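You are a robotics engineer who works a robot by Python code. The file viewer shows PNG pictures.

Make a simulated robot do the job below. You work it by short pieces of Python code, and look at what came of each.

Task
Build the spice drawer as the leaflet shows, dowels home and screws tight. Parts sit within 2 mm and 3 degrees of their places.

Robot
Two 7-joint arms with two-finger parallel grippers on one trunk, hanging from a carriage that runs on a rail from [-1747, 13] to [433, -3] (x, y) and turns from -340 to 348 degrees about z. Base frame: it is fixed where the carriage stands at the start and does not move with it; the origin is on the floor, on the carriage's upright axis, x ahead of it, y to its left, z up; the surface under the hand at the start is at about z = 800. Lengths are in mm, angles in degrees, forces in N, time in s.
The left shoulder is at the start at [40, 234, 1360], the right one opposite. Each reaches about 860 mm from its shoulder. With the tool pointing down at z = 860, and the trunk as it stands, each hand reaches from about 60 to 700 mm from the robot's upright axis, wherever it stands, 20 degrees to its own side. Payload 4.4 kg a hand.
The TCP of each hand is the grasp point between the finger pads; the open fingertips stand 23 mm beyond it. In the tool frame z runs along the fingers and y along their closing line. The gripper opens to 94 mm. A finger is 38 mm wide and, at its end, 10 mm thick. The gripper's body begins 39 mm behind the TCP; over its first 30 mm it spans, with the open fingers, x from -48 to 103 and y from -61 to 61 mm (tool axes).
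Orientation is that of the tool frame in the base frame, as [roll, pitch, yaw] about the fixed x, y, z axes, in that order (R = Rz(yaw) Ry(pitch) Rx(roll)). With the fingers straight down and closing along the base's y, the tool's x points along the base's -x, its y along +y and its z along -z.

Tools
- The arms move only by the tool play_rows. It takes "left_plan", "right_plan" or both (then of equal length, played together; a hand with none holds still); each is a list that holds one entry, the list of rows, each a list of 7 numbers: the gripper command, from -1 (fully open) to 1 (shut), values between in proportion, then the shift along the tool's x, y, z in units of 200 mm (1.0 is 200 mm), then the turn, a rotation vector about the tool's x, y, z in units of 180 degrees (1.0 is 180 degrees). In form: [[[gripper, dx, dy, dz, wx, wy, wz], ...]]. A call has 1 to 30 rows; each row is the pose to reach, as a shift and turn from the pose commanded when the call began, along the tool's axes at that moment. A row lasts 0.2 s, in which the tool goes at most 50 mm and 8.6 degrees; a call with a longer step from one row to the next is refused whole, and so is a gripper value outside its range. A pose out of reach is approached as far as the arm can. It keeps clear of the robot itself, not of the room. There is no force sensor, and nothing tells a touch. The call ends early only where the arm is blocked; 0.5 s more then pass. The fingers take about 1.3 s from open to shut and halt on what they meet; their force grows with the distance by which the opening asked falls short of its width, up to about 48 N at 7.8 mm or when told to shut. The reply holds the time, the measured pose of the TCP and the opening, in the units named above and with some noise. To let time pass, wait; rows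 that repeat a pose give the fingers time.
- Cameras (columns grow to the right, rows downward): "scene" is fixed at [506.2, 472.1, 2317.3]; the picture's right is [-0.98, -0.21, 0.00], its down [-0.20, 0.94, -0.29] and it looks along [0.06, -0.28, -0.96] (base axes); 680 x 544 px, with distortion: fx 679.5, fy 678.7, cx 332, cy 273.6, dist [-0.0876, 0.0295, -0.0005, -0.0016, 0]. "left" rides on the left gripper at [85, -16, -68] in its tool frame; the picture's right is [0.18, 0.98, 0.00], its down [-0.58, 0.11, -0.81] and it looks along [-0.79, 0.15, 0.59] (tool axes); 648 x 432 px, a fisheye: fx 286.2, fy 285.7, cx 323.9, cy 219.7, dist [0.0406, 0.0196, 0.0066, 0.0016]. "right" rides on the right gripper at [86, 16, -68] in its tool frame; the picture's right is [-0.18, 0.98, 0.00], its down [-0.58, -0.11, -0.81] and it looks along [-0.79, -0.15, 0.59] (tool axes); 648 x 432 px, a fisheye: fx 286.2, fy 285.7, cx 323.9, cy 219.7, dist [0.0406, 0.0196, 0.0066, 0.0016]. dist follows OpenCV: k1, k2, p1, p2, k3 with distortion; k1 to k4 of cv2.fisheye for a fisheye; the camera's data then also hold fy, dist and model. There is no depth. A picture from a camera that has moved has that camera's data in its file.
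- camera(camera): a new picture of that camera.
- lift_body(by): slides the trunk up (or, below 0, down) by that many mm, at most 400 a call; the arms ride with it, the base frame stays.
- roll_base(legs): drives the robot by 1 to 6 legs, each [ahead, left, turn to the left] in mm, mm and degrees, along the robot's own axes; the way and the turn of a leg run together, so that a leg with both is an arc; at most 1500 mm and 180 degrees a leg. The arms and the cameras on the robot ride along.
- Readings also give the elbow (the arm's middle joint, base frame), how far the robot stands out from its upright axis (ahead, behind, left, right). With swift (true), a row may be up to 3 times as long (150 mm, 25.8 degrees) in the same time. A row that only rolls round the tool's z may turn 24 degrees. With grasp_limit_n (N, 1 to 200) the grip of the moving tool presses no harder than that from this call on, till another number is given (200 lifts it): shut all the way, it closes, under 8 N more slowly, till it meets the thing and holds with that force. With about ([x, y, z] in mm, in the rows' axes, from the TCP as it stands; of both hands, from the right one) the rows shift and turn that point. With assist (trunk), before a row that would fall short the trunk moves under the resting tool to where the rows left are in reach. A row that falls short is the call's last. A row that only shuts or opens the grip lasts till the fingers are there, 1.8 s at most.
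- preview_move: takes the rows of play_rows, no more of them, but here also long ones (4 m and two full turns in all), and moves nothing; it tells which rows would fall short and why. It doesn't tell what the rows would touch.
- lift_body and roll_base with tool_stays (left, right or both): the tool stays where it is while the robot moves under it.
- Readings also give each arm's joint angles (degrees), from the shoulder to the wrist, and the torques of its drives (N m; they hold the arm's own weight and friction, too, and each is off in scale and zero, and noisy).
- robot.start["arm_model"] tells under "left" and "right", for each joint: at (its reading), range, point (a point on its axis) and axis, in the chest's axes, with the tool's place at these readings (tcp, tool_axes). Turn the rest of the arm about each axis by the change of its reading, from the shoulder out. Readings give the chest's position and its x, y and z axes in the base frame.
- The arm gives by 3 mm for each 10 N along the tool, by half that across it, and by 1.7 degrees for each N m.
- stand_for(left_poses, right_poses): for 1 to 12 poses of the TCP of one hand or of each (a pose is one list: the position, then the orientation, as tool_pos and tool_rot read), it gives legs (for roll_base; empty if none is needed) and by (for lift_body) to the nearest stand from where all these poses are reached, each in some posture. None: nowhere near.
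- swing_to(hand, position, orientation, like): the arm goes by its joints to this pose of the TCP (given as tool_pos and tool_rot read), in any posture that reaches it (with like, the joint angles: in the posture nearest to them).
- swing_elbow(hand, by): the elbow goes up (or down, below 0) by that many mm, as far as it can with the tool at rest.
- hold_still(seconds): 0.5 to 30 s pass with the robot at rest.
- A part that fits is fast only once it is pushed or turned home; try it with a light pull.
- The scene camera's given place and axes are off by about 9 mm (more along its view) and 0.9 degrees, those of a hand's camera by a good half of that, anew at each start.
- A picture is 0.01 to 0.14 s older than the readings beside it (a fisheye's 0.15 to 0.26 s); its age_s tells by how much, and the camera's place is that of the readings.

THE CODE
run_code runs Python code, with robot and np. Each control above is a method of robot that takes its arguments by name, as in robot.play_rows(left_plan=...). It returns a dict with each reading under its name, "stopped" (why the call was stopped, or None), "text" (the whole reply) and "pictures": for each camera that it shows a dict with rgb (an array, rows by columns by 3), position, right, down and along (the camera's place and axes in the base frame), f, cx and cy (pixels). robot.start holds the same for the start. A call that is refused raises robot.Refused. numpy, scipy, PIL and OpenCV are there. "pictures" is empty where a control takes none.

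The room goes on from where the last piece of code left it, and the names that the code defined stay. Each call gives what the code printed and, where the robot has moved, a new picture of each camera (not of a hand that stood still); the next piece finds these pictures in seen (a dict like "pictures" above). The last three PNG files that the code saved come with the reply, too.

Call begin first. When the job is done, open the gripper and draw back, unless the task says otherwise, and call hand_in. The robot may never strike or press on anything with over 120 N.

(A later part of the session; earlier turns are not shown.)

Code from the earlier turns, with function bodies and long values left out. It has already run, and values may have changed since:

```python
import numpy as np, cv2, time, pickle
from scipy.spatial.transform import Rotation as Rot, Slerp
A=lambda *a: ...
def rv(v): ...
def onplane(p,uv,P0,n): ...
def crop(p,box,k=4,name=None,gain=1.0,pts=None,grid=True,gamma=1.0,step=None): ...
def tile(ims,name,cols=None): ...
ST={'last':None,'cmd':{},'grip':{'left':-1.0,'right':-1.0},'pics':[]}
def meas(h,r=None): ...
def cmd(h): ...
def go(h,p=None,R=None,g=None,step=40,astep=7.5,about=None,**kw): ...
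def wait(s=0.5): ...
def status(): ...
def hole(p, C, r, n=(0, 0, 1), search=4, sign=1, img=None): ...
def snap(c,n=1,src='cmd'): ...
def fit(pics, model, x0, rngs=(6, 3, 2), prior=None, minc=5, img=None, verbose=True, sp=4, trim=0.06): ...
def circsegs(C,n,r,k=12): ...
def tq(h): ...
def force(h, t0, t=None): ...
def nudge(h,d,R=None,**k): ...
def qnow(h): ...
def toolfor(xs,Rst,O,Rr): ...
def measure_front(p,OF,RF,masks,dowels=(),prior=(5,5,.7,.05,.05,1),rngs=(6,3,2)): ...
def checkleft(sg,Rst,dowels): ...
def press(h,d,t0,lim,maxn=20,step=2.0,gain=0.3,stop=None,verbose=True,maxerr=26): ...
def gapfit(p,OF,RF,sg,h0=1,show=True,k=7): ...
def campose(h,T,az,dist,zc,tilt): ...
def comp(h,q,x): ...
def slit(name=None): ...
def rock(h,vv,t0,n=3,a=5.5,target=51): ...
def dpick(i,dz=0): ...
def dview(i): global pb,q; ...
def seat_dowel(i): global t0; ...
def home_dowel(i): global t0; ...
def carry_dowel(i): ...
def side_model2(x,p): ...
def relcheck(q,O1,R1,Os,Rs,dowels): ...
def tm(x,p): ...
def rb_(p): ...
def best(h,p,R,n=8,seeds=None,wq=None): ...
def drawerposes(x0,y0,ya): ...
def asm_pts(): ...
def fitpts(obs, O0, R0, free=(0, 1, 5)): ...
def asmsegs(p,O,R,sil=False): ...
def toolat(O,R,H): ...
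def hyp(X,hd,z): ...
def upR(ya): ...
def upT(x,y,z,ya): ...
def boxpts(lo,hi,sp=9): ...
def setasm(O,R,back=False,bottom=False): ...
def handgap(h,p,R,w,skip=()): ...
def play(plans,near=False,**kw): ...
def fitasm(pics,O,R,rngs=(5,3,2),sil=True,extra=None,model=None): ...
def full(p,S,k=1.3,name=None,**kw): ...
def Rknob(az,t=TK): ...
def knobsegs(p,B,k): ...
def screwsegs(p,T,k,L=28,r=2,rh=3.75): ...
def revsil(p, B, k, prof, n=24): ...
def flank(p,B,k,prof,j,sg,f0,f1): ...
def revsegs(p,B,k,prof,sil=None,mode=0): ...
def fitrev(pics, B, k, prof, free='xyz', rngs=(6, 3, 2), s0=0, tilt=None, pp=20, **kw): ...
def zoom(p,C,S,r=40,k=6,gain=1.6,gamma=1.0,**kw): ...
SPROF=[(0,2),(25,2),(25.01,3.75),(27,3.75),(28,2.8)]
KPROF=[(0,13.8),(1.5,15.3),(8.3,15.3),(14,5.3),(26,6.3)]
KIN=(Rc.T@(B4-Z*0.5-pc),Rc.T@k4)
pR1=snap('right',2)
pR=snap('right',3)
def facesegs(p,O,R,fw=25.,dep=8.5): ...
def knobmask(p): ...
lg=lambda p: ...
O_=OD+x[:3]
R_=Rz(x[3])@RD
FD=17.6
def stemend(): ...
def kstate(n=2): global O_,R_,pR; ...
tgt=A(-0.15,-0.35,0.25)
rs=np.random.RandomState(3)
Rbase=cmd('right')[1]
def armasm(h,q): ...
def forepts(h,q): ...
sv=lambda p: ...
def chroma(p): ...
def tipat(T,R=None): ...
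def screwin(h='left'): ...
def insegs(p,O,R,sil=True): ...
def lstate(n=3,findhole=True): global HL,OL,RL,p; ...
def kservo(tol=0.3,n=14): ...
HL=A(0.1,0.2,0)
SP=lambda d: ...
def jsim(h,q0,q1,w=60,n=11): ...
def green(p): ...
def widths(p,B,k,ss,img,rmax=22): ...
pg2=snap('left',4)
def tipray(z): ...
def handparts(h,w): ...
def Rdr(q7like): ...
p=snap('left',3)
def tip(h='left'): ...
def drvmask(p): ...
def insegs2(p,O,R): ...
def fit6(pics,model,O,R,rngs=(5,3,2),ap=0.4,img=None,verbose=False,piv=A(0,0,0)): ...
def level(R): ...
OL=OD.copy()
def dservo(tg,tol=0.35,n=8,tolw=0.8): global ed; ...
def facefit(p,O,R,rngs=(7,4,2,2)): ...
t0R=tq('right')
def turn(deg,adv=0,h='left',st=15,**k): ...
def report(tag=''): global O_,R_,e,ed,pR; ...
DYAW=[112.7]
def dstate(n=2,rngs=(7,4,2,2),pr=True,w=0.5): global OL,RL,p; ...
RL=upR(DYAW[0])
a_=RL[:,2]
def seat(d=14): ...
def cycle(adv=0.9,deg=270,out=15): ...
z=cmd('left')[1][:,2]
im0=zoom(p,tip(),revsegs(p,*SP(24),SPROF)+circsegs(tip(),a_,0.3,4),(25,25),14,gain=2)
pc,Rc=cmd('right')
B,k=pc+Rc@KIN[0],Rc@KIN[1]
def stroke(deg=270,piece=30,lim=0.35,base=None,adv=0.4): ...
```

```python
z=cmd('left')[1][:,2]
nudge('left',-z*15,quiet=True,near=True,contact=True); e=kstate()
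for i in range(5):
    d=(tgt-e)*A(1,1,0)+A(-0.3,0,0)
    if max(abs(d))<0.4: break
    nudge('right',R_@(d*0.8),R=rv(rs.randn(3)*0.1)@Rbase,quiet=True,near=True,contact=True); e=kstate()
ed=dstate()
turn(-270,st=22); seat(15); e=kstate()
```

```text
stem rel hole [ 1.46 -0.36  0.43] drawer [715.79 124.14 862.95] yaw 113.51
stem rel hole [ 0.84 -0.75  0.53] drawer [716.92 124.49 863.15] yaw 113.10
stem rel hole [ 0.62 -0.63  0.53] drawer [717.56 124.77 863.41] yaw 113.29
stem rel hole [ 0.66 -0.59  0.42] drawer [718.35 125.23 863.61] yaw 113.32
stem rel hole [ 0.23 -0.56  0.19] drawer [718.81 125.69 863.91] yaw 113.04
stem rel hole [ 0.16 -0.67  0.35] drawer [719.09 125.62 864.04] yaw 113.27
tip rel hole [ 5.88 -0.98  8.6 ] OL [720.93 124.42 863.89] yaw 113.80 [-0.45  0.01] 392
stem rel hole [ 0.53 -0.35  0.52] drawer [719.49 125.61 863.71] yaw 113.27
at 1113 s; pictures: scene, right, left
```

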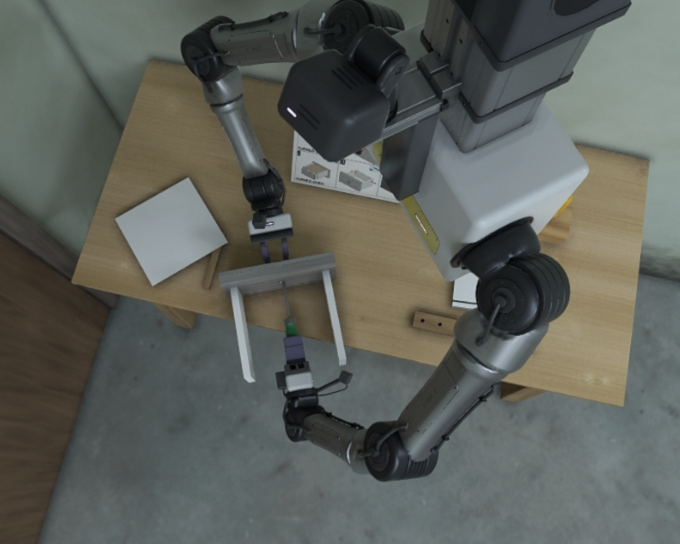

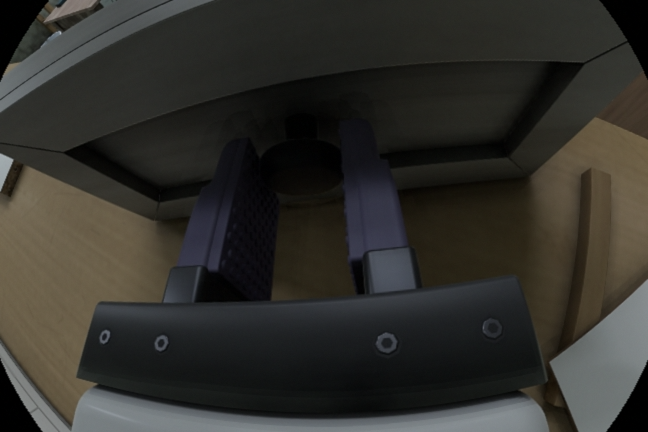

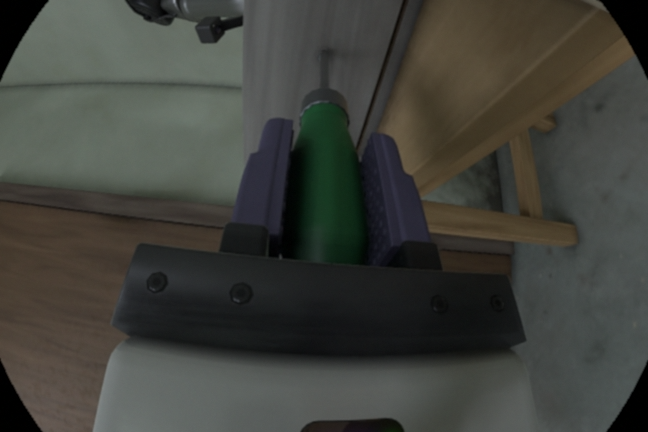

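```python
z=cmd('left')[1][:,2]
nudge('left',-z*15,quiet=True,near=True,contact=True)
turn(270,st=22); DYAW[0]=113.0
ed=dstate(); nudge('left',RL@((A(-0.4,-0.4,0)-ed)*A(1,1,0)),quiet=True,near=True,contact=True); ed=dstate()
dservo(A(-0.4,-0.4,ed[2]),tol=0.45,tolw=2); e=kstate()
zoom(p,tip(),revsegs(p,*SP(24.5),SPROF)+circsegs(tip(),a_,0.3,4),(25,25),14,gain=2).save('a.png')
```

```text
tip rel hole [ 5.79 -0.87  8.25] OL [720.64 124.61 863.78] yaw 113.08 [-0.5  0. ] 391
tip rel hole [-0.86 -0.58  8.21] OL [720.2  124.46 863.96] yaw 113.11 [-0.45 -0.01] 387
tip rel hole [-0.19 -0.31  8.24] OL [720.39 124.51 863.87] yaw 113.03 [-0.43 -0.09] 383
stem rel hole [ 0.24 -0.55  0.29] drawer [719.2  125.73 863.91] yaw 113.04
at 1122 s; pictures: scene, left, a.png
```

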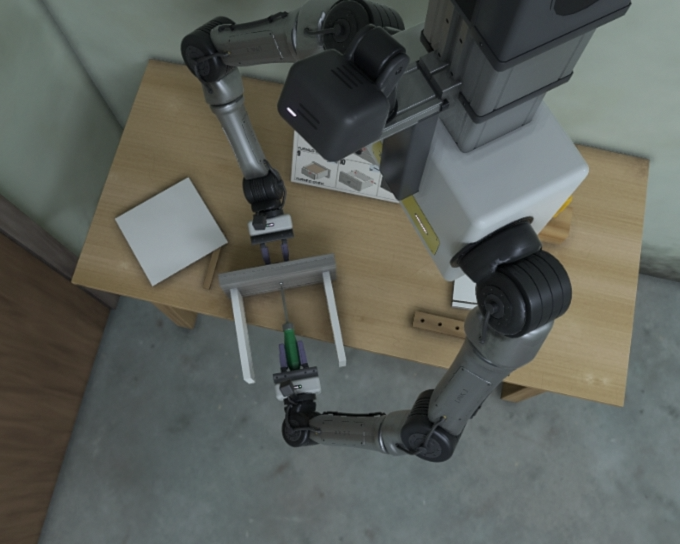

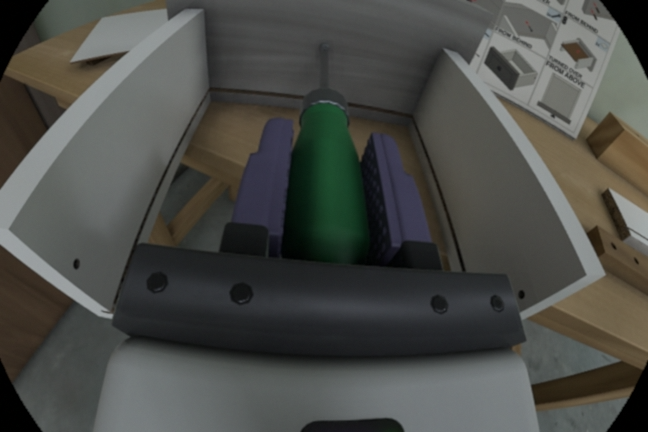

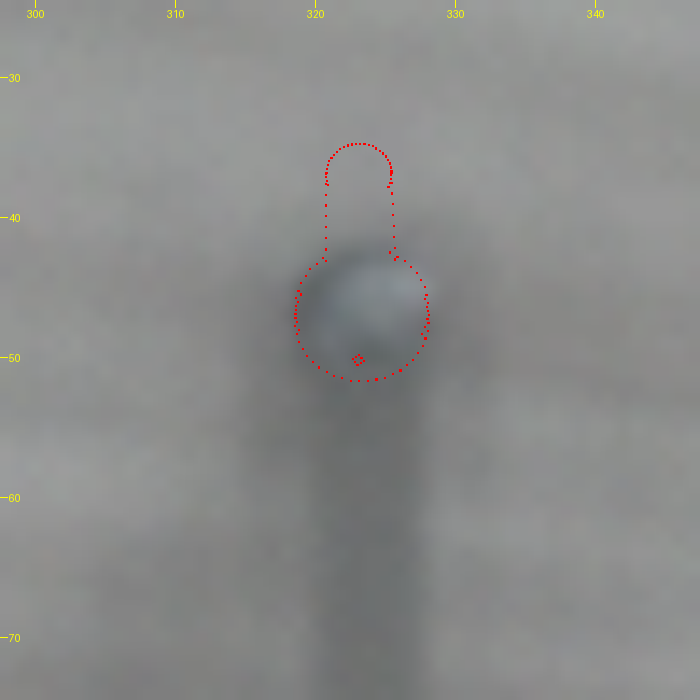

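```python
nudge('right',A(0,0,-1.2),quiet=True,near=True,contact=True); nudge('left',A(0,0,-0.9),quiet=True,near=True,contact=True)
ed=dstate(); e=kstate()
def stroke(deg=270,piece=30,lim=0.3,adv=0.4,base=0.24):
    out=[]
    for i in range(int(deg/piece)):
        turn(piece,adv*piece/deg,st=10); t=float(tq('left')[6]); rot=np.degrees(Rot.from_matrix(cmd('left')[1].T@meas('left')[1]).as_rotvec())[2]
        out.append((round(qnow('left')[6]),t,round(float(rot),1),float(tq('right')[6]),round(float(RL[:,2]@(meas('left')[0]-cmd('left')[0])),1)))
        if abs(t-base)>lim: break
    print(out); stroke.done=piece*len(out); return out
turn(-270,st=22); seat(15.5); e=kstate(); T_b=stroke(); e=kstate()
```

```text
tip rel hole [-0.01 -0.21  8.38] OL [720.61 124.45 862.81] yaw 113.05 [-0.07 -0.06] 385
stem rel hole [ 0.58 -0.37  0.53] drawer [719.57 125.63 862.54] yaw 113.19
stem rel hole [ 1.06 -0.17 -0.19] drawer [719.7  126.47 862.34] yaw 113.28
[(94, 0.31, -0.3, -0.17, 4.9), (66, 0.21, -0.2, -0.19, 4.8), (39, 0.21, 0.0, -0.35, 4.8), (12, 0.18, -0.2, -0.16, 4.6), (-16, 0.17, -0.3, -0.3, 4.7), (-44, 0.14, -0.2, -0.28, 4.8), (-72, 0.17, -0.3, -0.37, 4.9), (-100, 0.21, 0.0, -0.23, 4.9), (-128, 0.25, -0.0, -0.22, 4.8)]
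stem rel hole [ 1.12 -0.17  0.32] drawer [719.97 126.03 862.33] yaw 113.22
at 1139 s; pictures: scene, right, left
```

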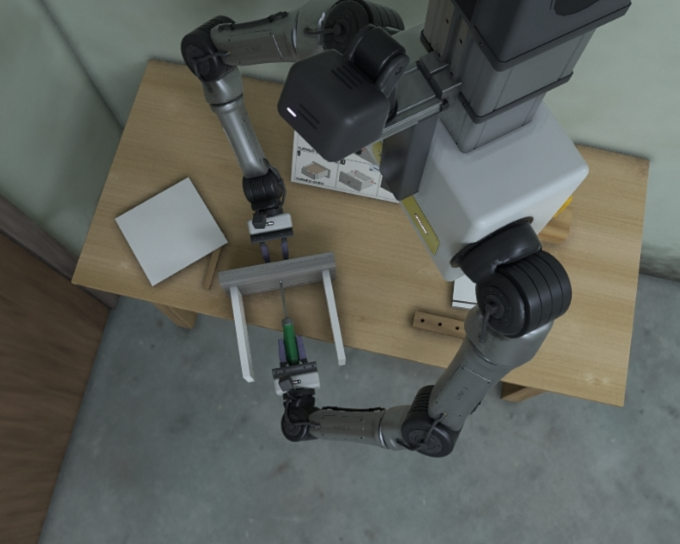

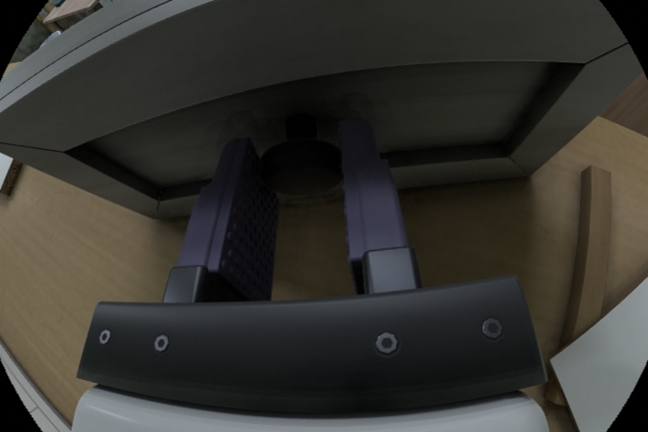

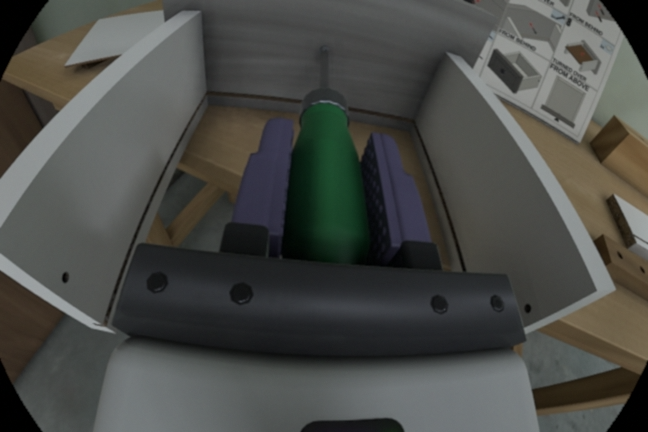

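```python
def both(d):
    P={}
    for h in ('left','right'):
        p0,R0=cmd(h); P[h]=([(p0+d,R0)]*2,ST['grip'][h])
    return play(P,near=True,contact=True,quiet=True)
for i in range(3):
    both(RL@A(-0.9,-0.1,0)); report('shift')
    if e[0]<0.3: break
```

```text
shift q7 -128 tip [-0.3 -0.3  1.1] knob [1.3 0.2 0.1] out 0.93 FR [0.6 4.5 5.1] tq7 0.21 Lerr 5.0 med 0.17
shift q7 -128 tip [-0.4 -0.4  1. ] knob [1.4 0.1 0.1] out 0.94 FR [-2.9 -2.8  8.8] tq7 0.26 Lerr 5.0 med 0.16
shift q7 -128 tip [-0.4 -0.5  1. ] knob [1.4 0.1 0.1] out 0.94 FR [-0.4  6.4  7.6] tq7 0.27 Lerr 4.0 med 0.14
at 1142 s; pictures: scene, left
```

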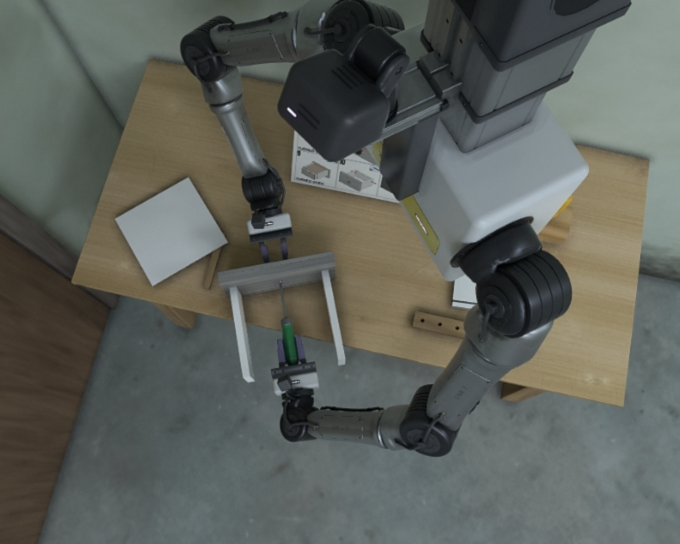

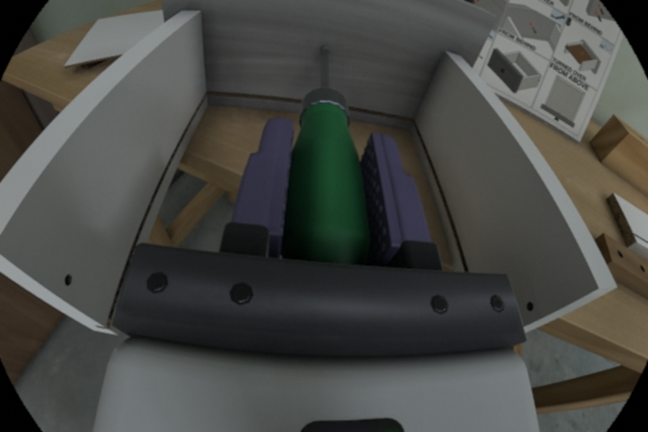

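```python
pR=snap('right',8); O_,R_=facefit(pR,O_,R_)
pc,Rc=cmd('right'); B,k=pc+Rc@KIN[0],Rc@KIN[1]
B5,k5=fitrev([pR],B,k,KPROF,pp=0.7,tilt=3,s0=5,rngs=(4,3,2),img=lg); print(R_.T@(B5+k5*26-O_)+A(0,-0.1,FD),R_.T@k5,R_.T@k)
zoom(pR,stemend()-a_*8,revsegs(pR,B,k,KPROF)+circsegs(O_-R_[:,2]*FD,R_[:,2],6.3),(60,55),9,gain=5).save('a.png')
full(pR,facesegs(pR,O_,R_,29.55),2.2,'b.png',gain=2.5);
```

```text
fit [-0.47  0.35 -0.62 -1.1   0.14] n 85 med px 0.21
[ 1.6  -0.43  0.83] [-0.    0.01  1.  ] [-0.01 -0.01  1.  ]
at 1142 s; pictures: a.png, b.png
```

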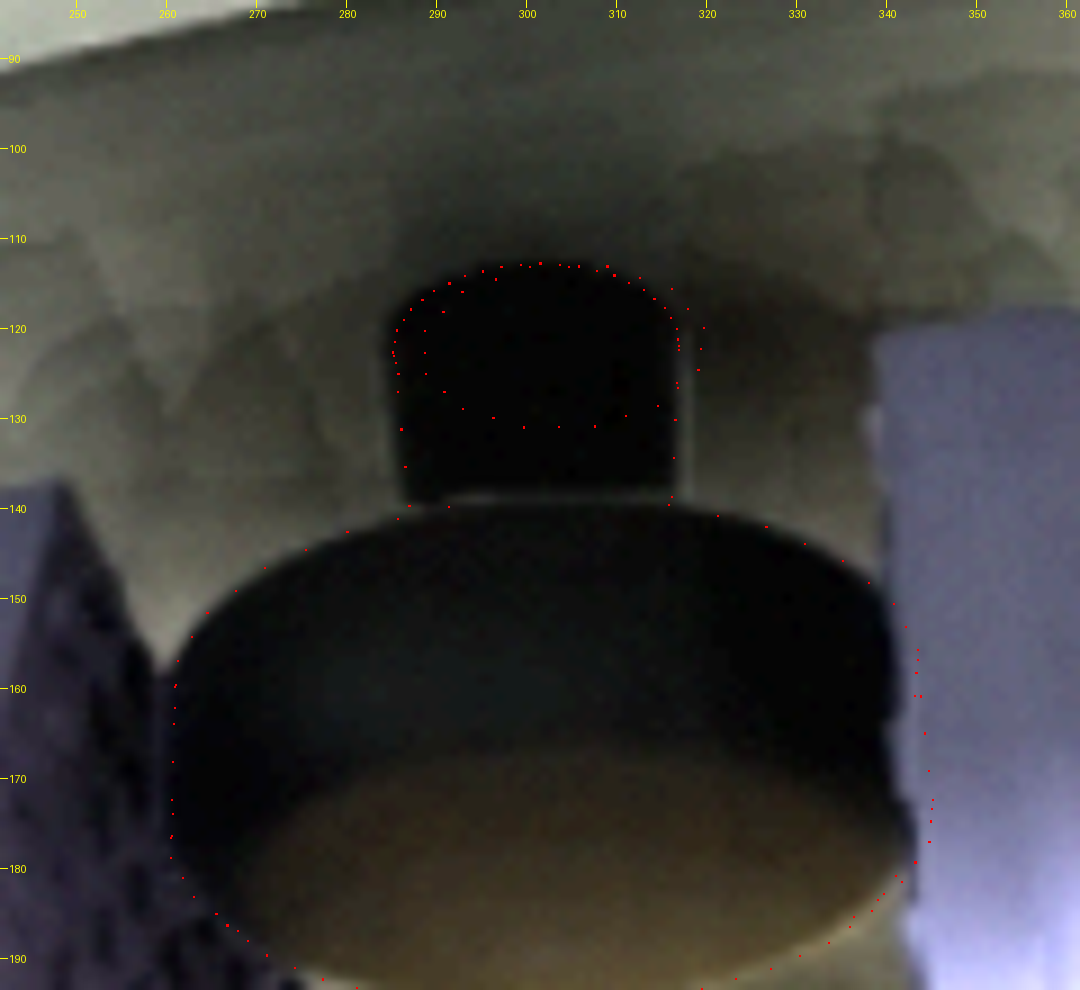

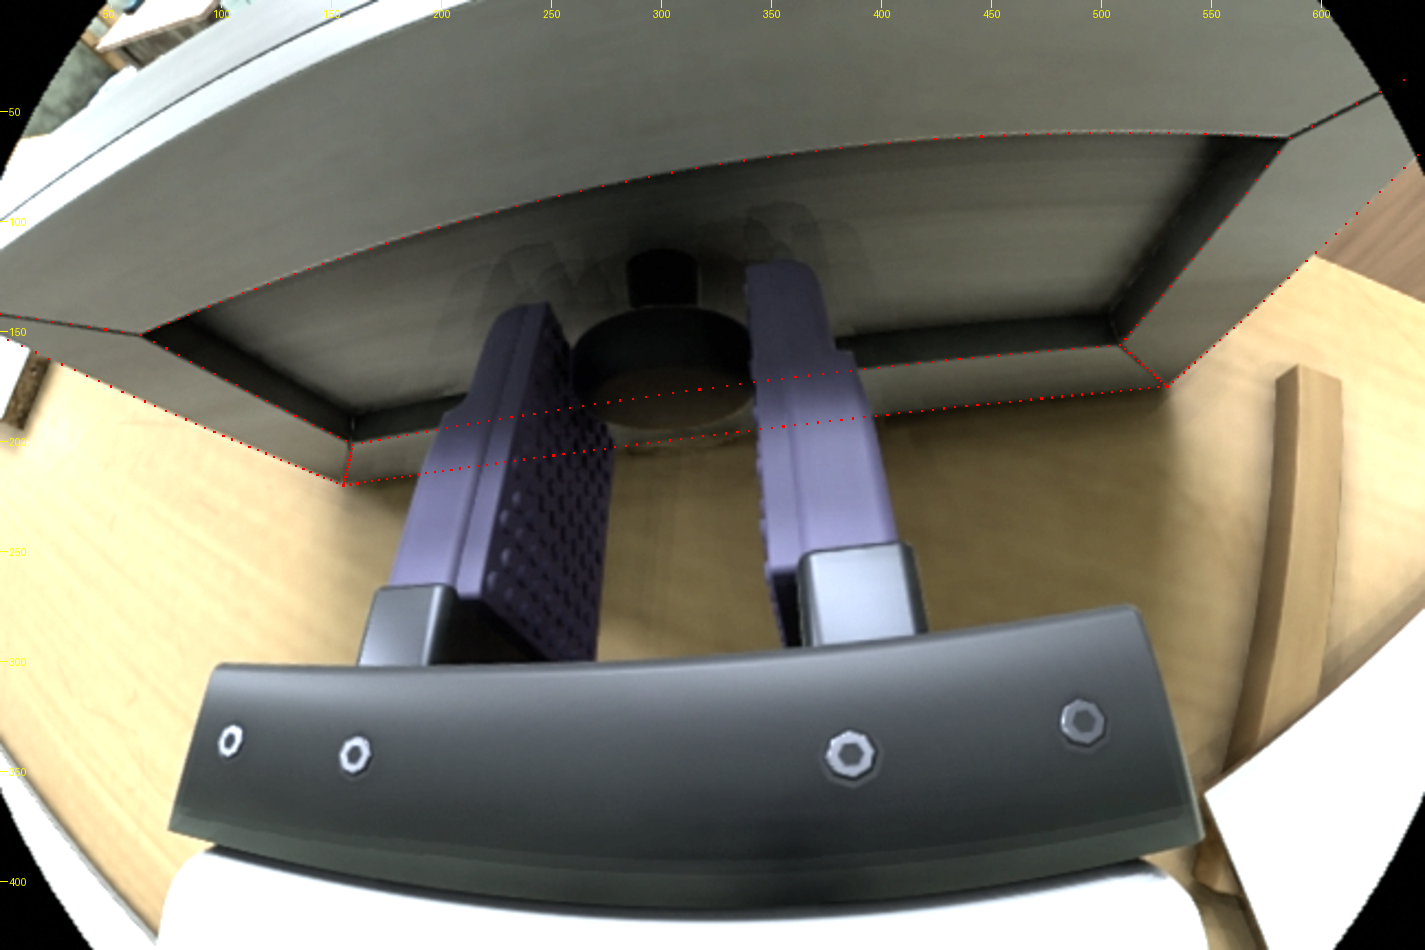

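```python
turn(-270); e=kstate()
for d in (-1.0,-1.0,-1.0):
    both(RL@A(d,0,0)); e=kstate(); print('   FR',(RL.T@force('right',t0R)[:3]).round(1))
    if e[0]<0.2: break
```

```text
stem rel hole [ 1.23 -0.19  0.11] drawer [722.43 127.31 862.06] yaw 113.38
stem rel hole [ 1.33 -0.2  -0.01] drawer [723.38 127.86 862.07] yaw 113.39
   FR [-1.2  3.2  8.6]
stem rel hole [ 1.33 -0.18  0.36] drawer [724.43 127.91 862.06] yaw 113.47
   FR [0.2 2.9 8.5]
stem rel hole [ 1.31 -0.17  0.2 ] drawer [725.24 128.43 862.05] yaw 113.53
   FR [0.8 6.1 6.8]
at 1150 s; pictures: scene, right, left
```

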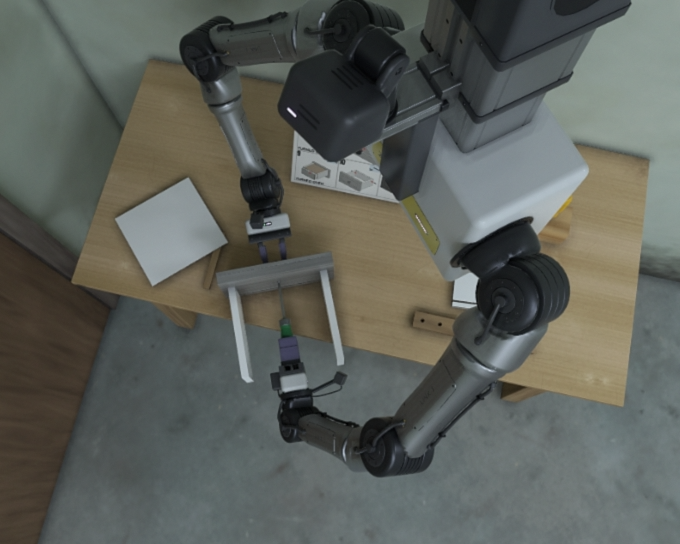

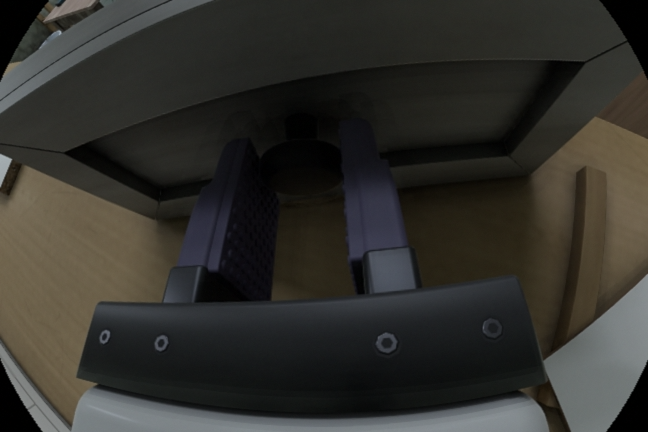

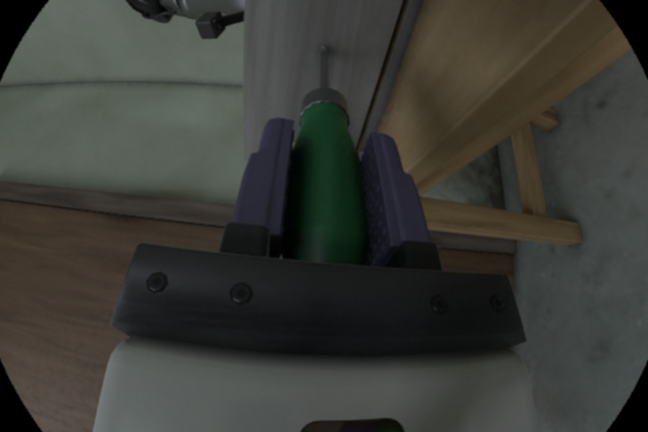

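```python
fm=lambda p,O,R:facesegs(p,O,R,29.55)
rp=[q for q in ST['pics'] if q['cam']=='right' and q['id']>=pR1['id']]
print(len(rp))
def e6(q,O0=None):
    pc,Rc=q['cmd']; S=pc+Rc@(KIN[0]+26*KIN[1]); R0=upR(113.2)
    O0=S+R0@A(0,0,FD) if O0 is None else O0
    best_=None
    for dw in (0,2,4):
        O1,R1=fit6([knobmask(q)],fm,O0+R0[:,2]*dw,R0,(7,4,2,2),ap=2); sc=(abs(fit.r.fun)<0.4).sum()
        if best_ is None or sc>best_[0]: best_=(sc,O1,R1,np.median(abs(fit.r.fun)))
    sc,O1,R1,md=best_
    return O1,R1,R1.T@(S-O1)+A(0,-0.1,FD),sc,md
for q in rp[2:6]+rp[-16::2]:
    O1,R1,ee,sc,md=e6(q); print(q['id'],ee,sc,round(md,2),R1.T@np.degrees(Rot.from_matrix(R1@level(R1).T).as_rotvec()))
q=rp[2]; O1,R1,ee,sc,md=e6(q); h_=hole(q,O1-R1[:,2]*FD,2.3,R1[:,2],img=lg(q),search=1.5); print(R1.T@(h_[0]-O1))
zoom(q,O1-R1[:,2]*FD,circsegs(O1-R1[:,2]*FD,R1[:,2],2.3),(40,30),12,gain=4).save('a.png')
```

```text
92
195 [ 0.35 -0.03 -5.14] 253 0.11 [ 0.01 -0.    0.22]
196 [ 0.73  0.76 -1.55] 251 0.1 [ 0.04 -0.    0.25]
197 [ 0.49  0.63 -0.45] 250 0.1 [ 0.04 -0.    0.25]
198 [0.43 0.56 0.19] 250 0.1 [ 0.05 -0.    0.25]
356 [ 0.9  -0.35  0.38] 246 0.11 [ 0.26 -0.    0.04]
358 [ 0.84 -0.22  0.25] 245 0.11 [ 0.49 -0.    0.23]
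364 [ 0.85 -0.23  0.21] 245 0.1 [ 0.34 -0.    0.23]
367 [ 0.92 -0.35 -0.15] 250 0.09 [-0.19  0.    0.  ]
370 [ 0.9  -0.49  0.45] 245 0.11 [-0.29 -0.   -0.02]
374 [ 0.91 -0.5   0.39] 247 0.09 [-0.28 -0.   -0.08]
376 [ 0.9  -0.51  0.18] 247 0.11 [-0.34 -0.   -0.03]
378 [ 0.92 -0.51  0.44] 246 0.09 [-0.33 -0.   -0.07]
[  0.16   0.35 -17.6 ]
at 1150 s; pictures: a.png
```

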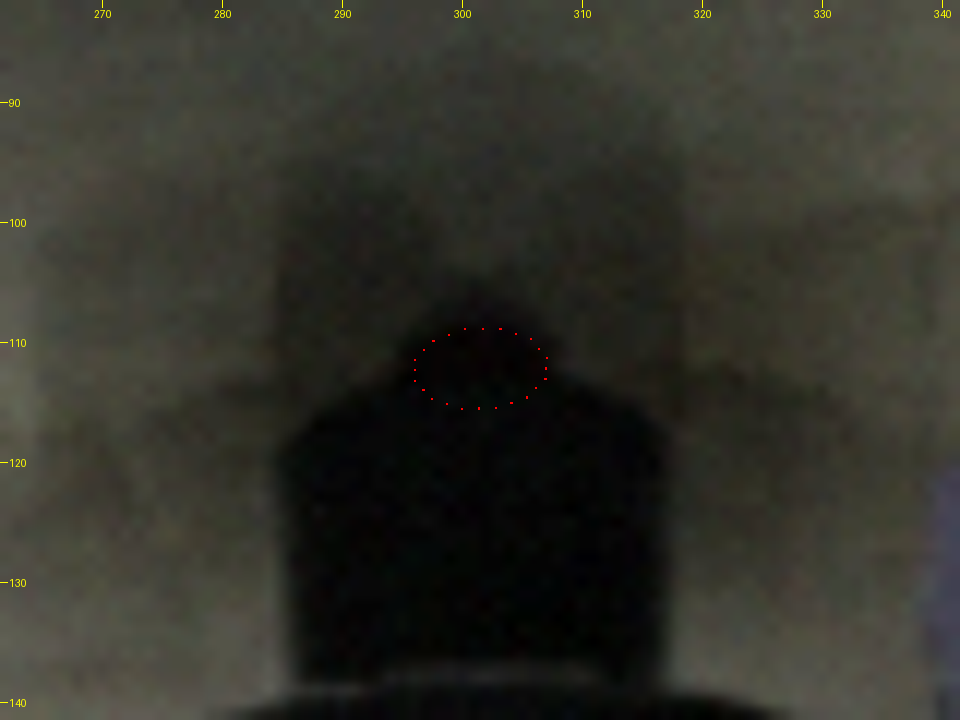

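```python
def facefit(p,O,R):
    O1,R1,ee,facefit.sc,md=e6(p); return O1,R1
T_c=stroke(adv=0.2); report('fwd')
z=cmd('left')[1][:,2]
nudge('left',-z*15,quiet=True,near=True,contact=True); ed=dstate(); e=kstate()
dservo(A(-0.3,-0.4,ed[2]),tol=0.6,tolw=2,n=3)
turn(-270,st=22); seat(15.5); T_d=stroke(piece=22.5,adv=0.2); e=kstate()
```

```text
[(94, 0.31, -0.1, -0.31, 4.5), (67, 0.23, -0.3, -0.29, 4.6), (40, 0.22, -0.0, -0.16, 4.6), (12, 0.19, -0.4, -0.17, 4.5), (-16, 0.27, 0.1, -0.11, 4.4), (-43, 0.25, -0.2, -0.27, 4.5), (-71, 0.29, -0.3, -0.11, 4.6), (-100, 0.17, -0.2, -0.25, 4.6), (-128, 0.15, -0.2, -0.3, 4.7)]
fwd q7 -128 tip [-0.6 -0.4  0.9] knob [ 1.  -0.2  0.3] out 0.62 FR [ 2.9 10.4  6.5] tq7 0.2 Lerr 4.7 med 0.62
tip rel hole [-0.24 -0.46  8.28] OL [726.02 125.68 862.74] yaw 112.95 [ 0.23 -0.09] 387
stem rel hole [ 0.84 -0.43  0.58] drawer [725.13 127.96 862.39] yaw 112.94
[(101, 0.14, -0.5, -0.14, 4.8), (81, 0.04, -0.4, -0.31, 4.8), (61, -0.02, -1.0, -0.22, 5.1), (40, -0.16, -0.8, -0.13, 5.3)]
stem rel hole [ 0.82 -0.35  0.67] drawer [725.2  127.89 862.3 ] yaw 112.75
at 1171 s; pictures: scene, left
```

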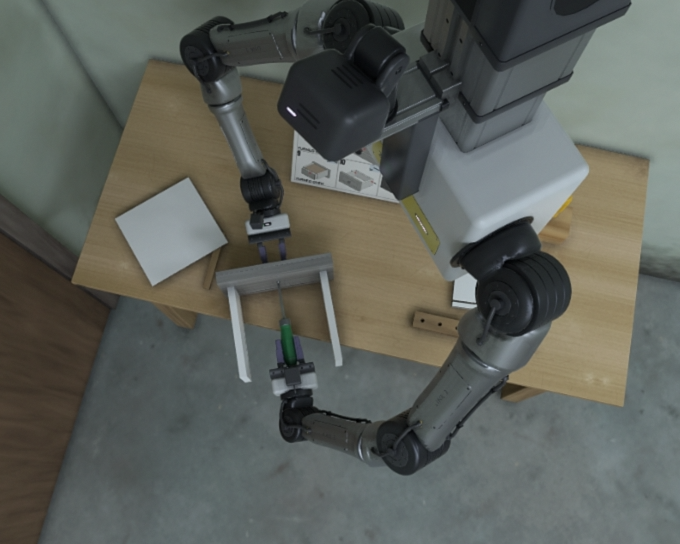

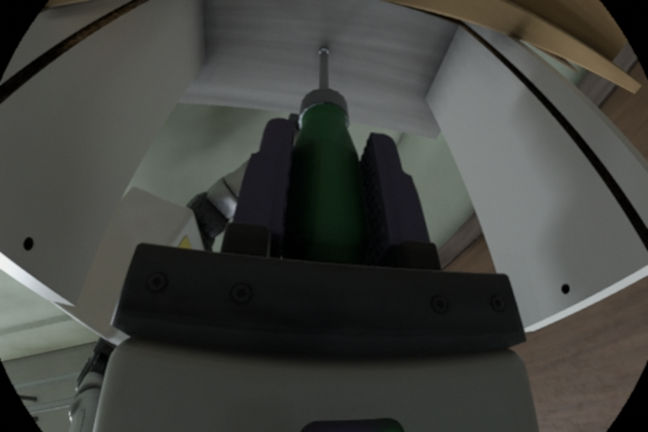

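```python
def tqs(n=4):
    T=[];TR=[];E=[]
    for i in range(n):
        if i: snap('left')
        T.append(tq('left')[6]); TR.append(tq('right')[6])
    return float(np.mean(T)),float(np.mean(TR))
def creep(n,deg=10,lim=0.62,base=0.24):
    for i in range(n):
        turn(deg,0,st=5); T=[tq('left')[6]]; 
        for j in range(3): wait(0.5); T.append(tq('left')[6])
        rot=np.degrees(Rot.from_matrix(cmd('left')[1].T@meas('left')[1]).as_rotvec())[2]
        d=base-np.mean(T); print('q7 %.0f torque %.2f lag %.1f Lerr %.1f'%(qnow('left')[6],d,rot,RL[:,2]@(meas('left')[0]-cmd('left')[0])),np.round(T,2),'R',tq('right')[6])
        if d>lim: break
creep(4); e=kstate()
```

```text
q7 31 torque 0.31 lag -0.8 Lerr 5.2 [ 0.   -0.13 -0.03 -0.11] R -0.22
q7 22 torque 0.28 lag -0.9 Lerr 5.2 [ 0.   -0.04 -0.16  0.04] R -0.16
q7 13 torque 0.38 lag -0.6 Lerr 5.3 [-0.18 -0.14 -0.13 -0.1 ] R -0.05
q7 4 torque 0.32 lag -0.5 Lerr 5.1 [ 0.06 -0.17 -0.05 -0.17] R -0.04
stem rel hole [ 0.83 -0.37  0.78] drawer [725.27 127.8  862.33] yaw 112.67
at 1182 s; pictures: scene, left
```

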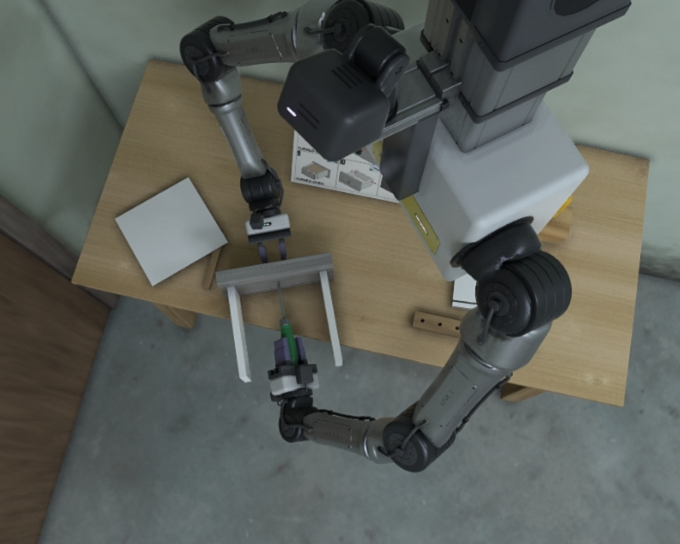

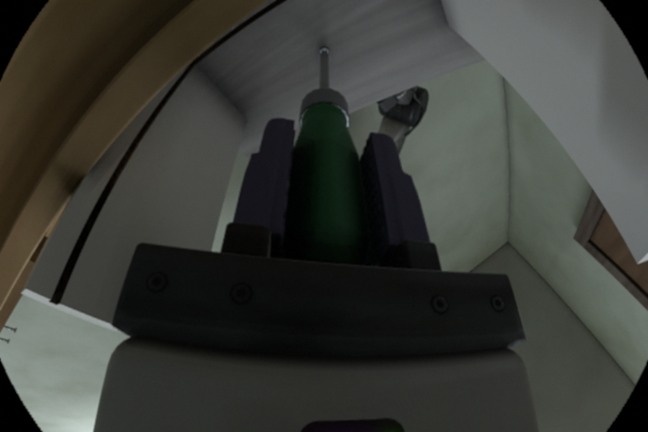

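```python
z=cmd('left')[1][:,2]
P={'left':([(cmd('left')[0]+z*4,cmd('left')[1])]*2,1),'right':([(cmd('right')[0]-z*2,cmd('right')[1])]*2,1)}
play(P,near=True,contact=True,quiet=True); e=kstate(4); pa=snap('left',3)
creep(3); e=kstate(4); creep(2); e=kstate(4); pb=snap('left',3)
print((RL.T@force('right',t0R)[:3]).round(1))
tile([crop(q,(290,35,360,135),7,gain=2.2) for q in (pg2,pa,pb)],'a.png');
```

```text
stem rel hole [ 0.84 -0.36  0.8 ] drawer [724.53 129.63 862.32] yaw 112.66
q7 -5 torque 0.51 lag -0.8 Lerr 8.3 [-0.4  -0.23 -0.36 -0.08] R -0.1
q7 -15 torque 0.36 lag -1.0 Lerr 8.4 [ 0.03  0.04 -0.28 -0.26] R -0.14
q7 -24 torque 0.44 lag -1.0 Lerr 8.4 [-0.03 -0.01 -0.38 -0.39] R -0.06
stem rel hole [ 0.85 -0.39  0.96] drawer [724.61 129.49 862.37] yaw 112.66
q7 -33 torque 0.56 lag -1.1 Lerr 8.8 [-0.51 -0.29 -0.26 -0.24] R -0.02
q7 -42 torque 0.43 lag -1.2 Lerr 8.8 [-0.02 -0.23 -0.36 -0.16] R -0.1
stem rel hole [ 0.82 -0.31  1.48] drawer [724.76 129.   862.29] yaw 112.71
[-1.2  2.8 12.3]
at 1197 s; pictures: scene, left, a.png
```

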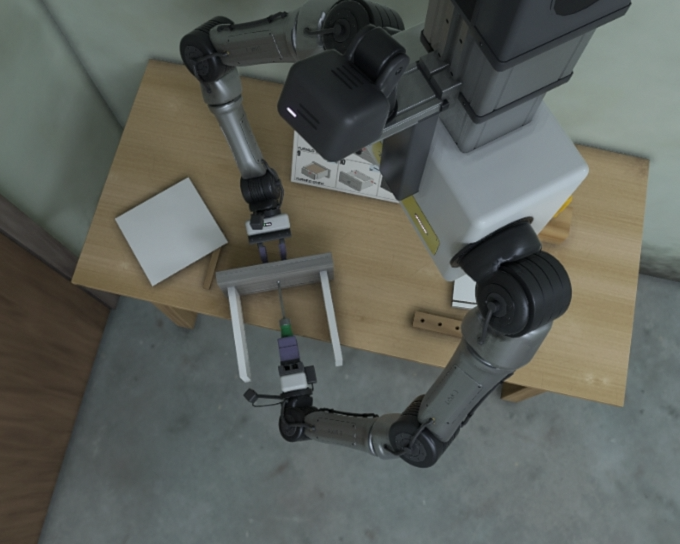

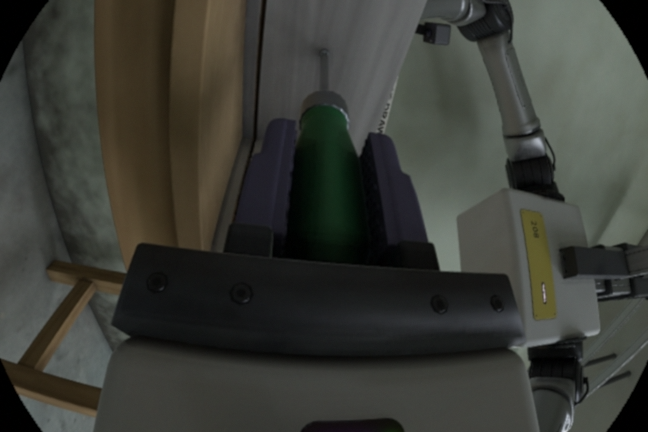

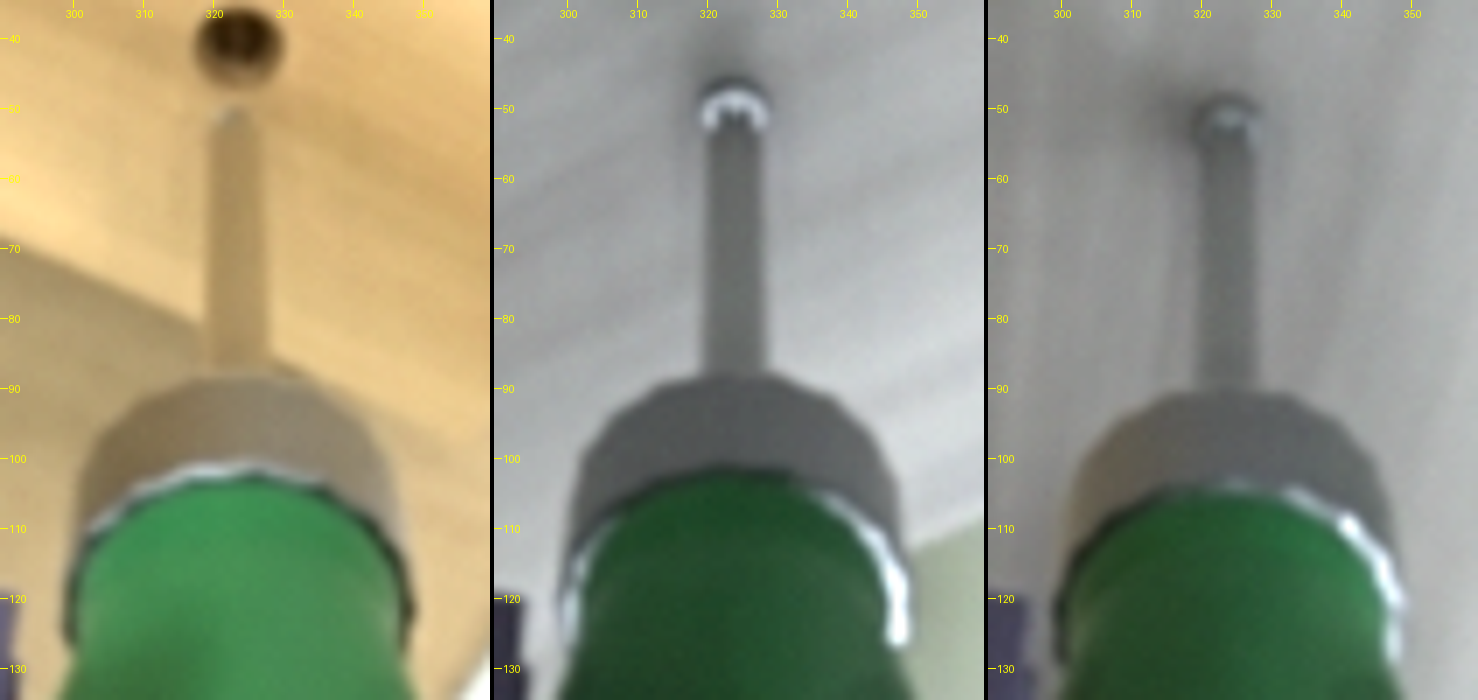

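```python
turn(-2,st=2); z=cmd('left')[1][:,2]
P={'left':([(cmd('left')[0]-z*d,cmd('left')[1]) for d in (3,6,9,9)],1),'right':([(cmd('right')[0]+z*d,cmd('right')[1]) for d in (1.5,3,5,5)],1)}
play(P,near=True,contact=True,quiet=True)
nudge('left',-z*25,quiet=True,near=True,contact=True)
go('left',cmd('left')[0]-z*15,Rdr(-146),astep=12,near=True)
e=kstate(); O_a=O_.copy()
nudge('right',z*12,quiet=True,near=True,contact=True); e=kstate(); print('drawer moved',RL.T@(O_-O_a))
OL=OL+z*8; DYAW[0]=112.8; wait(0.5); p=snap('left',4)
OL,RL=fit6([drvmask(p)],insegs2,O_+A(1,-1.5,0),upR(112.8),(8,5,3,2),verbose=True); print(OL)
tile([full(p,insegs2(p,OL,RL),1.4),zoom(p,OL,revsegs(p,*SP(25),SPROF),(25,25),12,gain=2)],'a.png');
```

```text
left t=1203.0 pos [652.  302.6 861.5] err [-0.3  -0.17 -0.32] rerr [0.17 0.11 0.3 ] open 27.0 q [23, 21, -59, 49, -43, 81, -129] 
stem rel hole [ 0.83 -0.21  1.55] drawer [726.7  124.31 862.16] yaw 112.75
stem rel hole [ 0.83 -0.05  1.54] drawer [731.27 113.23 861.96] yaw 112.79
drawer moved [  0.11  -0.17 -11.99]
fit [-1.    0.98  1.55 -0.16 -0.14 -0.32] n 428 med px 0.31
[731.28 112.7  863.51]
at 1206 s; pictures: scene, right, left, a.png
```

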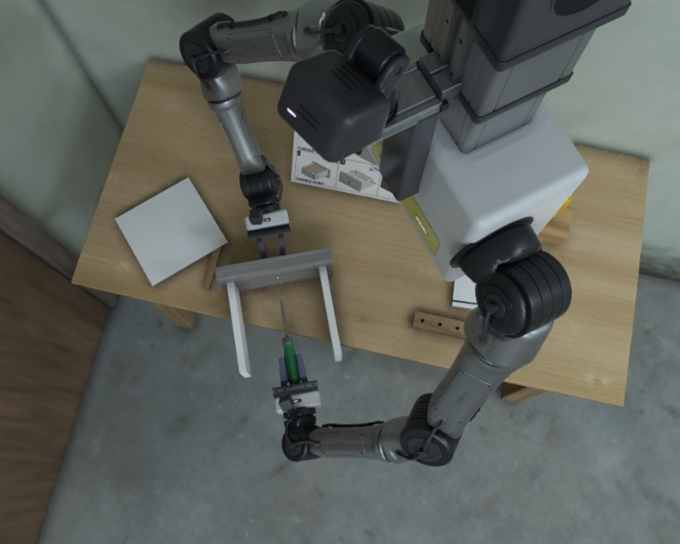

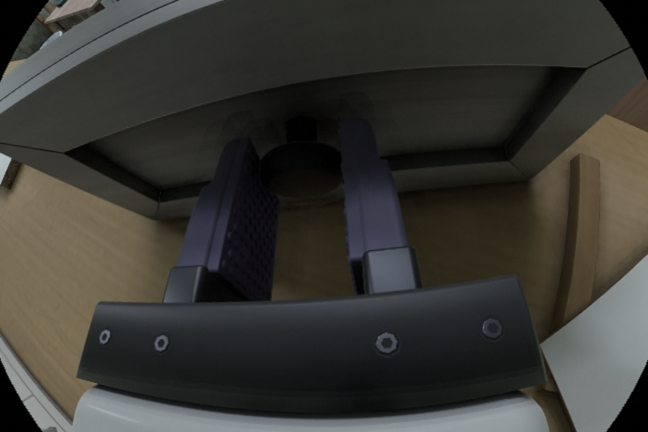

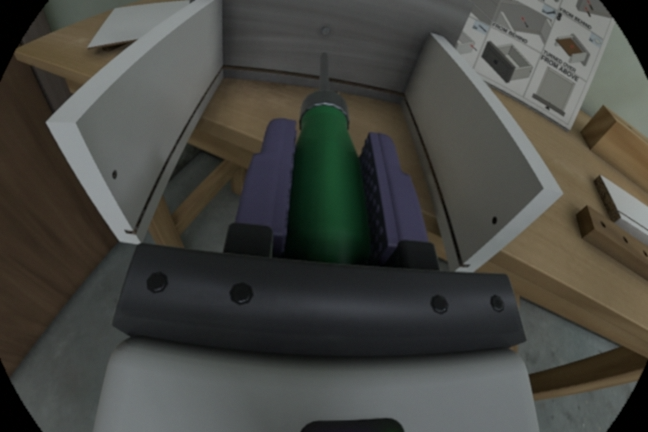

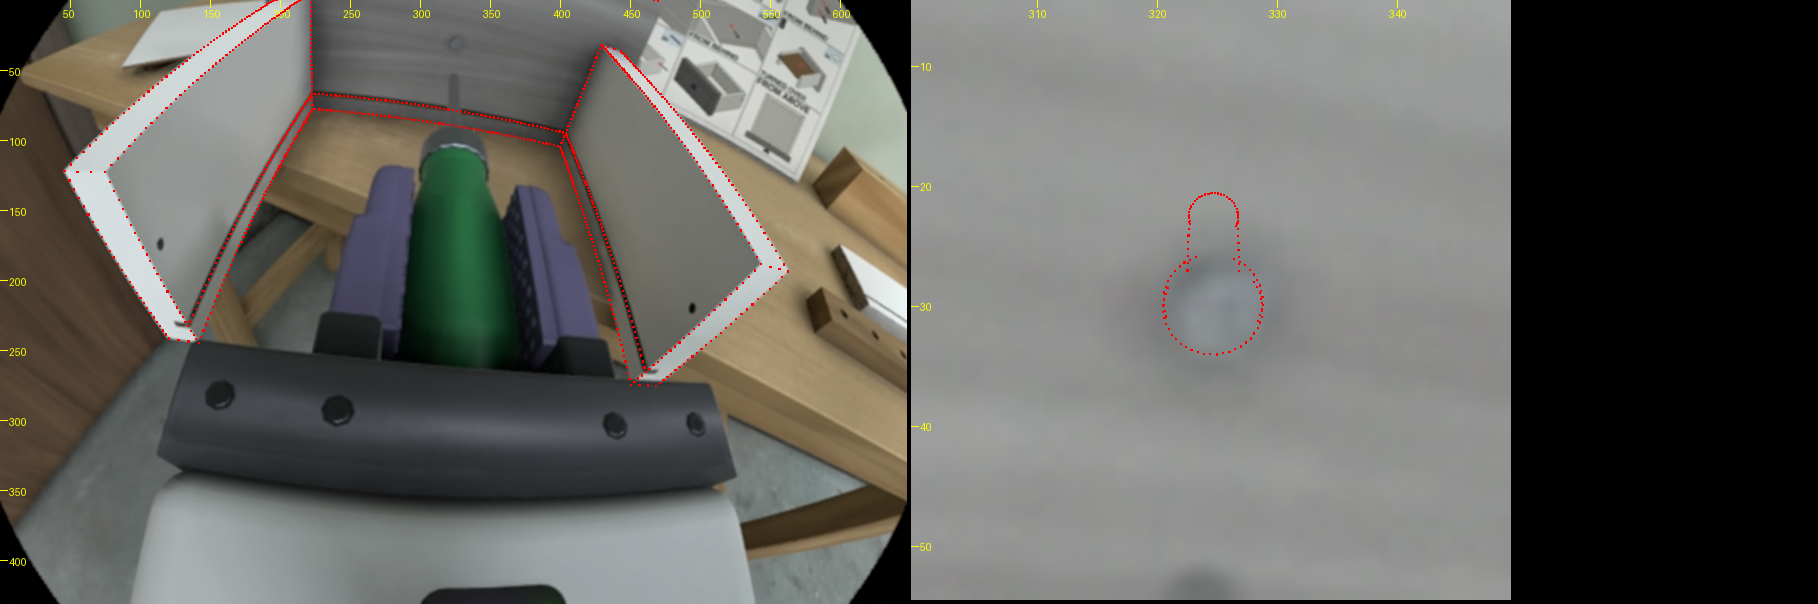

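```python
status()
DYAW[0]=np.degrees(np.arctan2(RL[1,2],RL[0,2])); print(DYAW)
crop(p,(305,35,345,75),16,'a.png',gain=1.8,step=5)
for uv in [(323.6,52.5),(323.6,53.5)]:
    X=onplane(p,uv,p['cmd'][0]+p['cmd'][1][:,2]*151.6,p['cmd'][1][:,2])[0]; print(uv,p['cmd'][1].T@(X-p['cmd'][0]))
print([(q['id'],q['open'],round(q['q'][6])) for q in ST['pics'] if q['cam']=='left'][-10:])
```

```text
left t=1205.6 pos [653.1 303.5 862.7] err [0.8  0.73 0.88] rerr [0.11 0.17 0.2 ] open 27.0 q [23, 21, -59, 49, -43, 81, -129] 
   elbow [361.2, 384.8, 1084.8] tq [12.13, 2.92, 5.75, 5.3, 0.6, 0.53, 0.22]
right t=1205.6 pos [753.1  63.5 866.4] err [0.54 1.65 0.77] rerr [ 0.31  0.   -0.05] open 29.9 q [45, 45, -124, 92, -123, -35, -17] 
   elbow [912.6, -223.7, 1193.5] tq [9.8, 4.29, 0.99, 2.42, 0.18, -0.79, -0.19]
robot [428.6, -5.3, 39.4] chest [429.3, -3.1, 1409.3]
[np.float64(112.47941825314625)]
(323.6, 52.5) [ -0.87   0.15 151.6 ]
(323.6, 53.5) [ -1.69   0.3  151.6 ]
[(363, 28.8, -129), (365, 28.8, -129), (369, 28.7, -128), (371, 28.7, -128), (373, 28.7, -128), (380, 28.4, -128), (382, 28.4, -129), (387, 27.8, 4), (390, 27.0, -42), (393, 27.0, -129)]
at 1206 s; pictures: a.png
```

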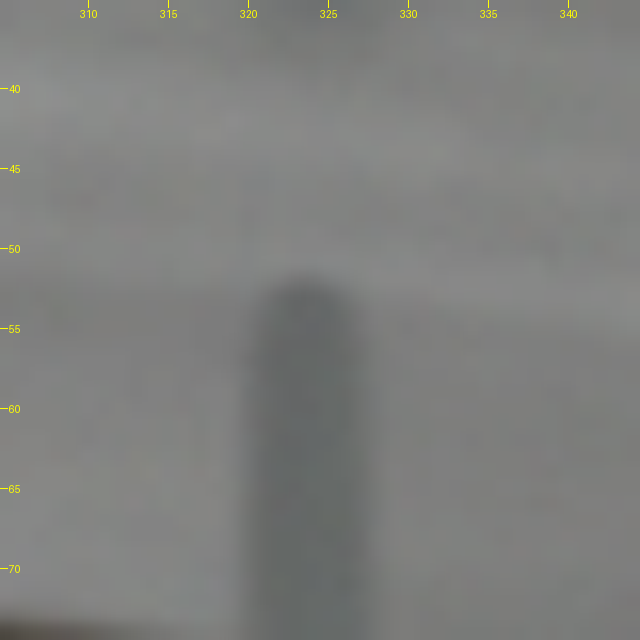

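```python
DT=A(-0.4,0.0,151.4); setasm(OL,level(RL))
RL=level(RL); a_=RL[:,2]; u_=RL[:,0]
ed=RL.T@(tip()-OL)-HL; print(ed)
go('left',cmd('left')[0]+RL@(A(0,-0.3,12)-ed),step=10,near=True,quiet=True); ed=dstate()
dservo(A(0,-0.3,8.5),tol=0.45,tolw=1.2,n=5)
im0=zoom(p,tip(),revsegs(p,*SP(25),SPROF)+circsegs(tip(),a_,0.3,4),(25,25),12,gain=2)
turn(-182,st=22)
T0=[]
for j in range(6): wait(0.5); T0.append(tq('left')[6])
print('free torque',np.mean(T0),'lag',np.degrees(Rot.from_matrix(cmd('left')[1].T@meas('left')[1]).as_rotvec())[2])
z=cmd('left')[1][:,2]
nudge('left',z*10,quiet=True,near=True,contact=True)
P={'left':([(cmd('left')[0]+z*d,cmd('left')[1]) for d in (3,6,6)],1),'right':([(cmd('right')[0]-z*d,cmd('right')[1]) for d in (2,4,4)],1)}
play(P,near=True,contact=True,quiet=True); report('seated')
tile([im0,zoom(p,tip(),circsegs(tip(),a_,0.3,4),(25,25),12,gain=2)],'a.png');
```

```text
[-0.38 -2.28 54.42]
tip rel hole [-0.   -0.31 12.18] OL [731.37 112.55 863.54] yaw 112.62 [ 0.   -0.32] 388
tip rel hole [-0.19  0.39  8.65] OL [731.25 112.33 862.84] yaw 112.54 [ 0.04 -0.26] 391
tip rel hole [-0.17 -0.69  8.11] OL [731.54 111.95 863.26] yaw 112.67 [-0.04 -0.36] 395
free torque 0.23666666666666666 lag 0.3692234217267636
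seated q7 42 tip [0.1 0.2 5.1] knob [1.  0.2 1.3] out 3.85 FR [ 1.  -0.1 11.1] tq7 0.26 Lerr 10.6 med 0.62
at 1218 s; pictures: scene, right, left, a.png
```

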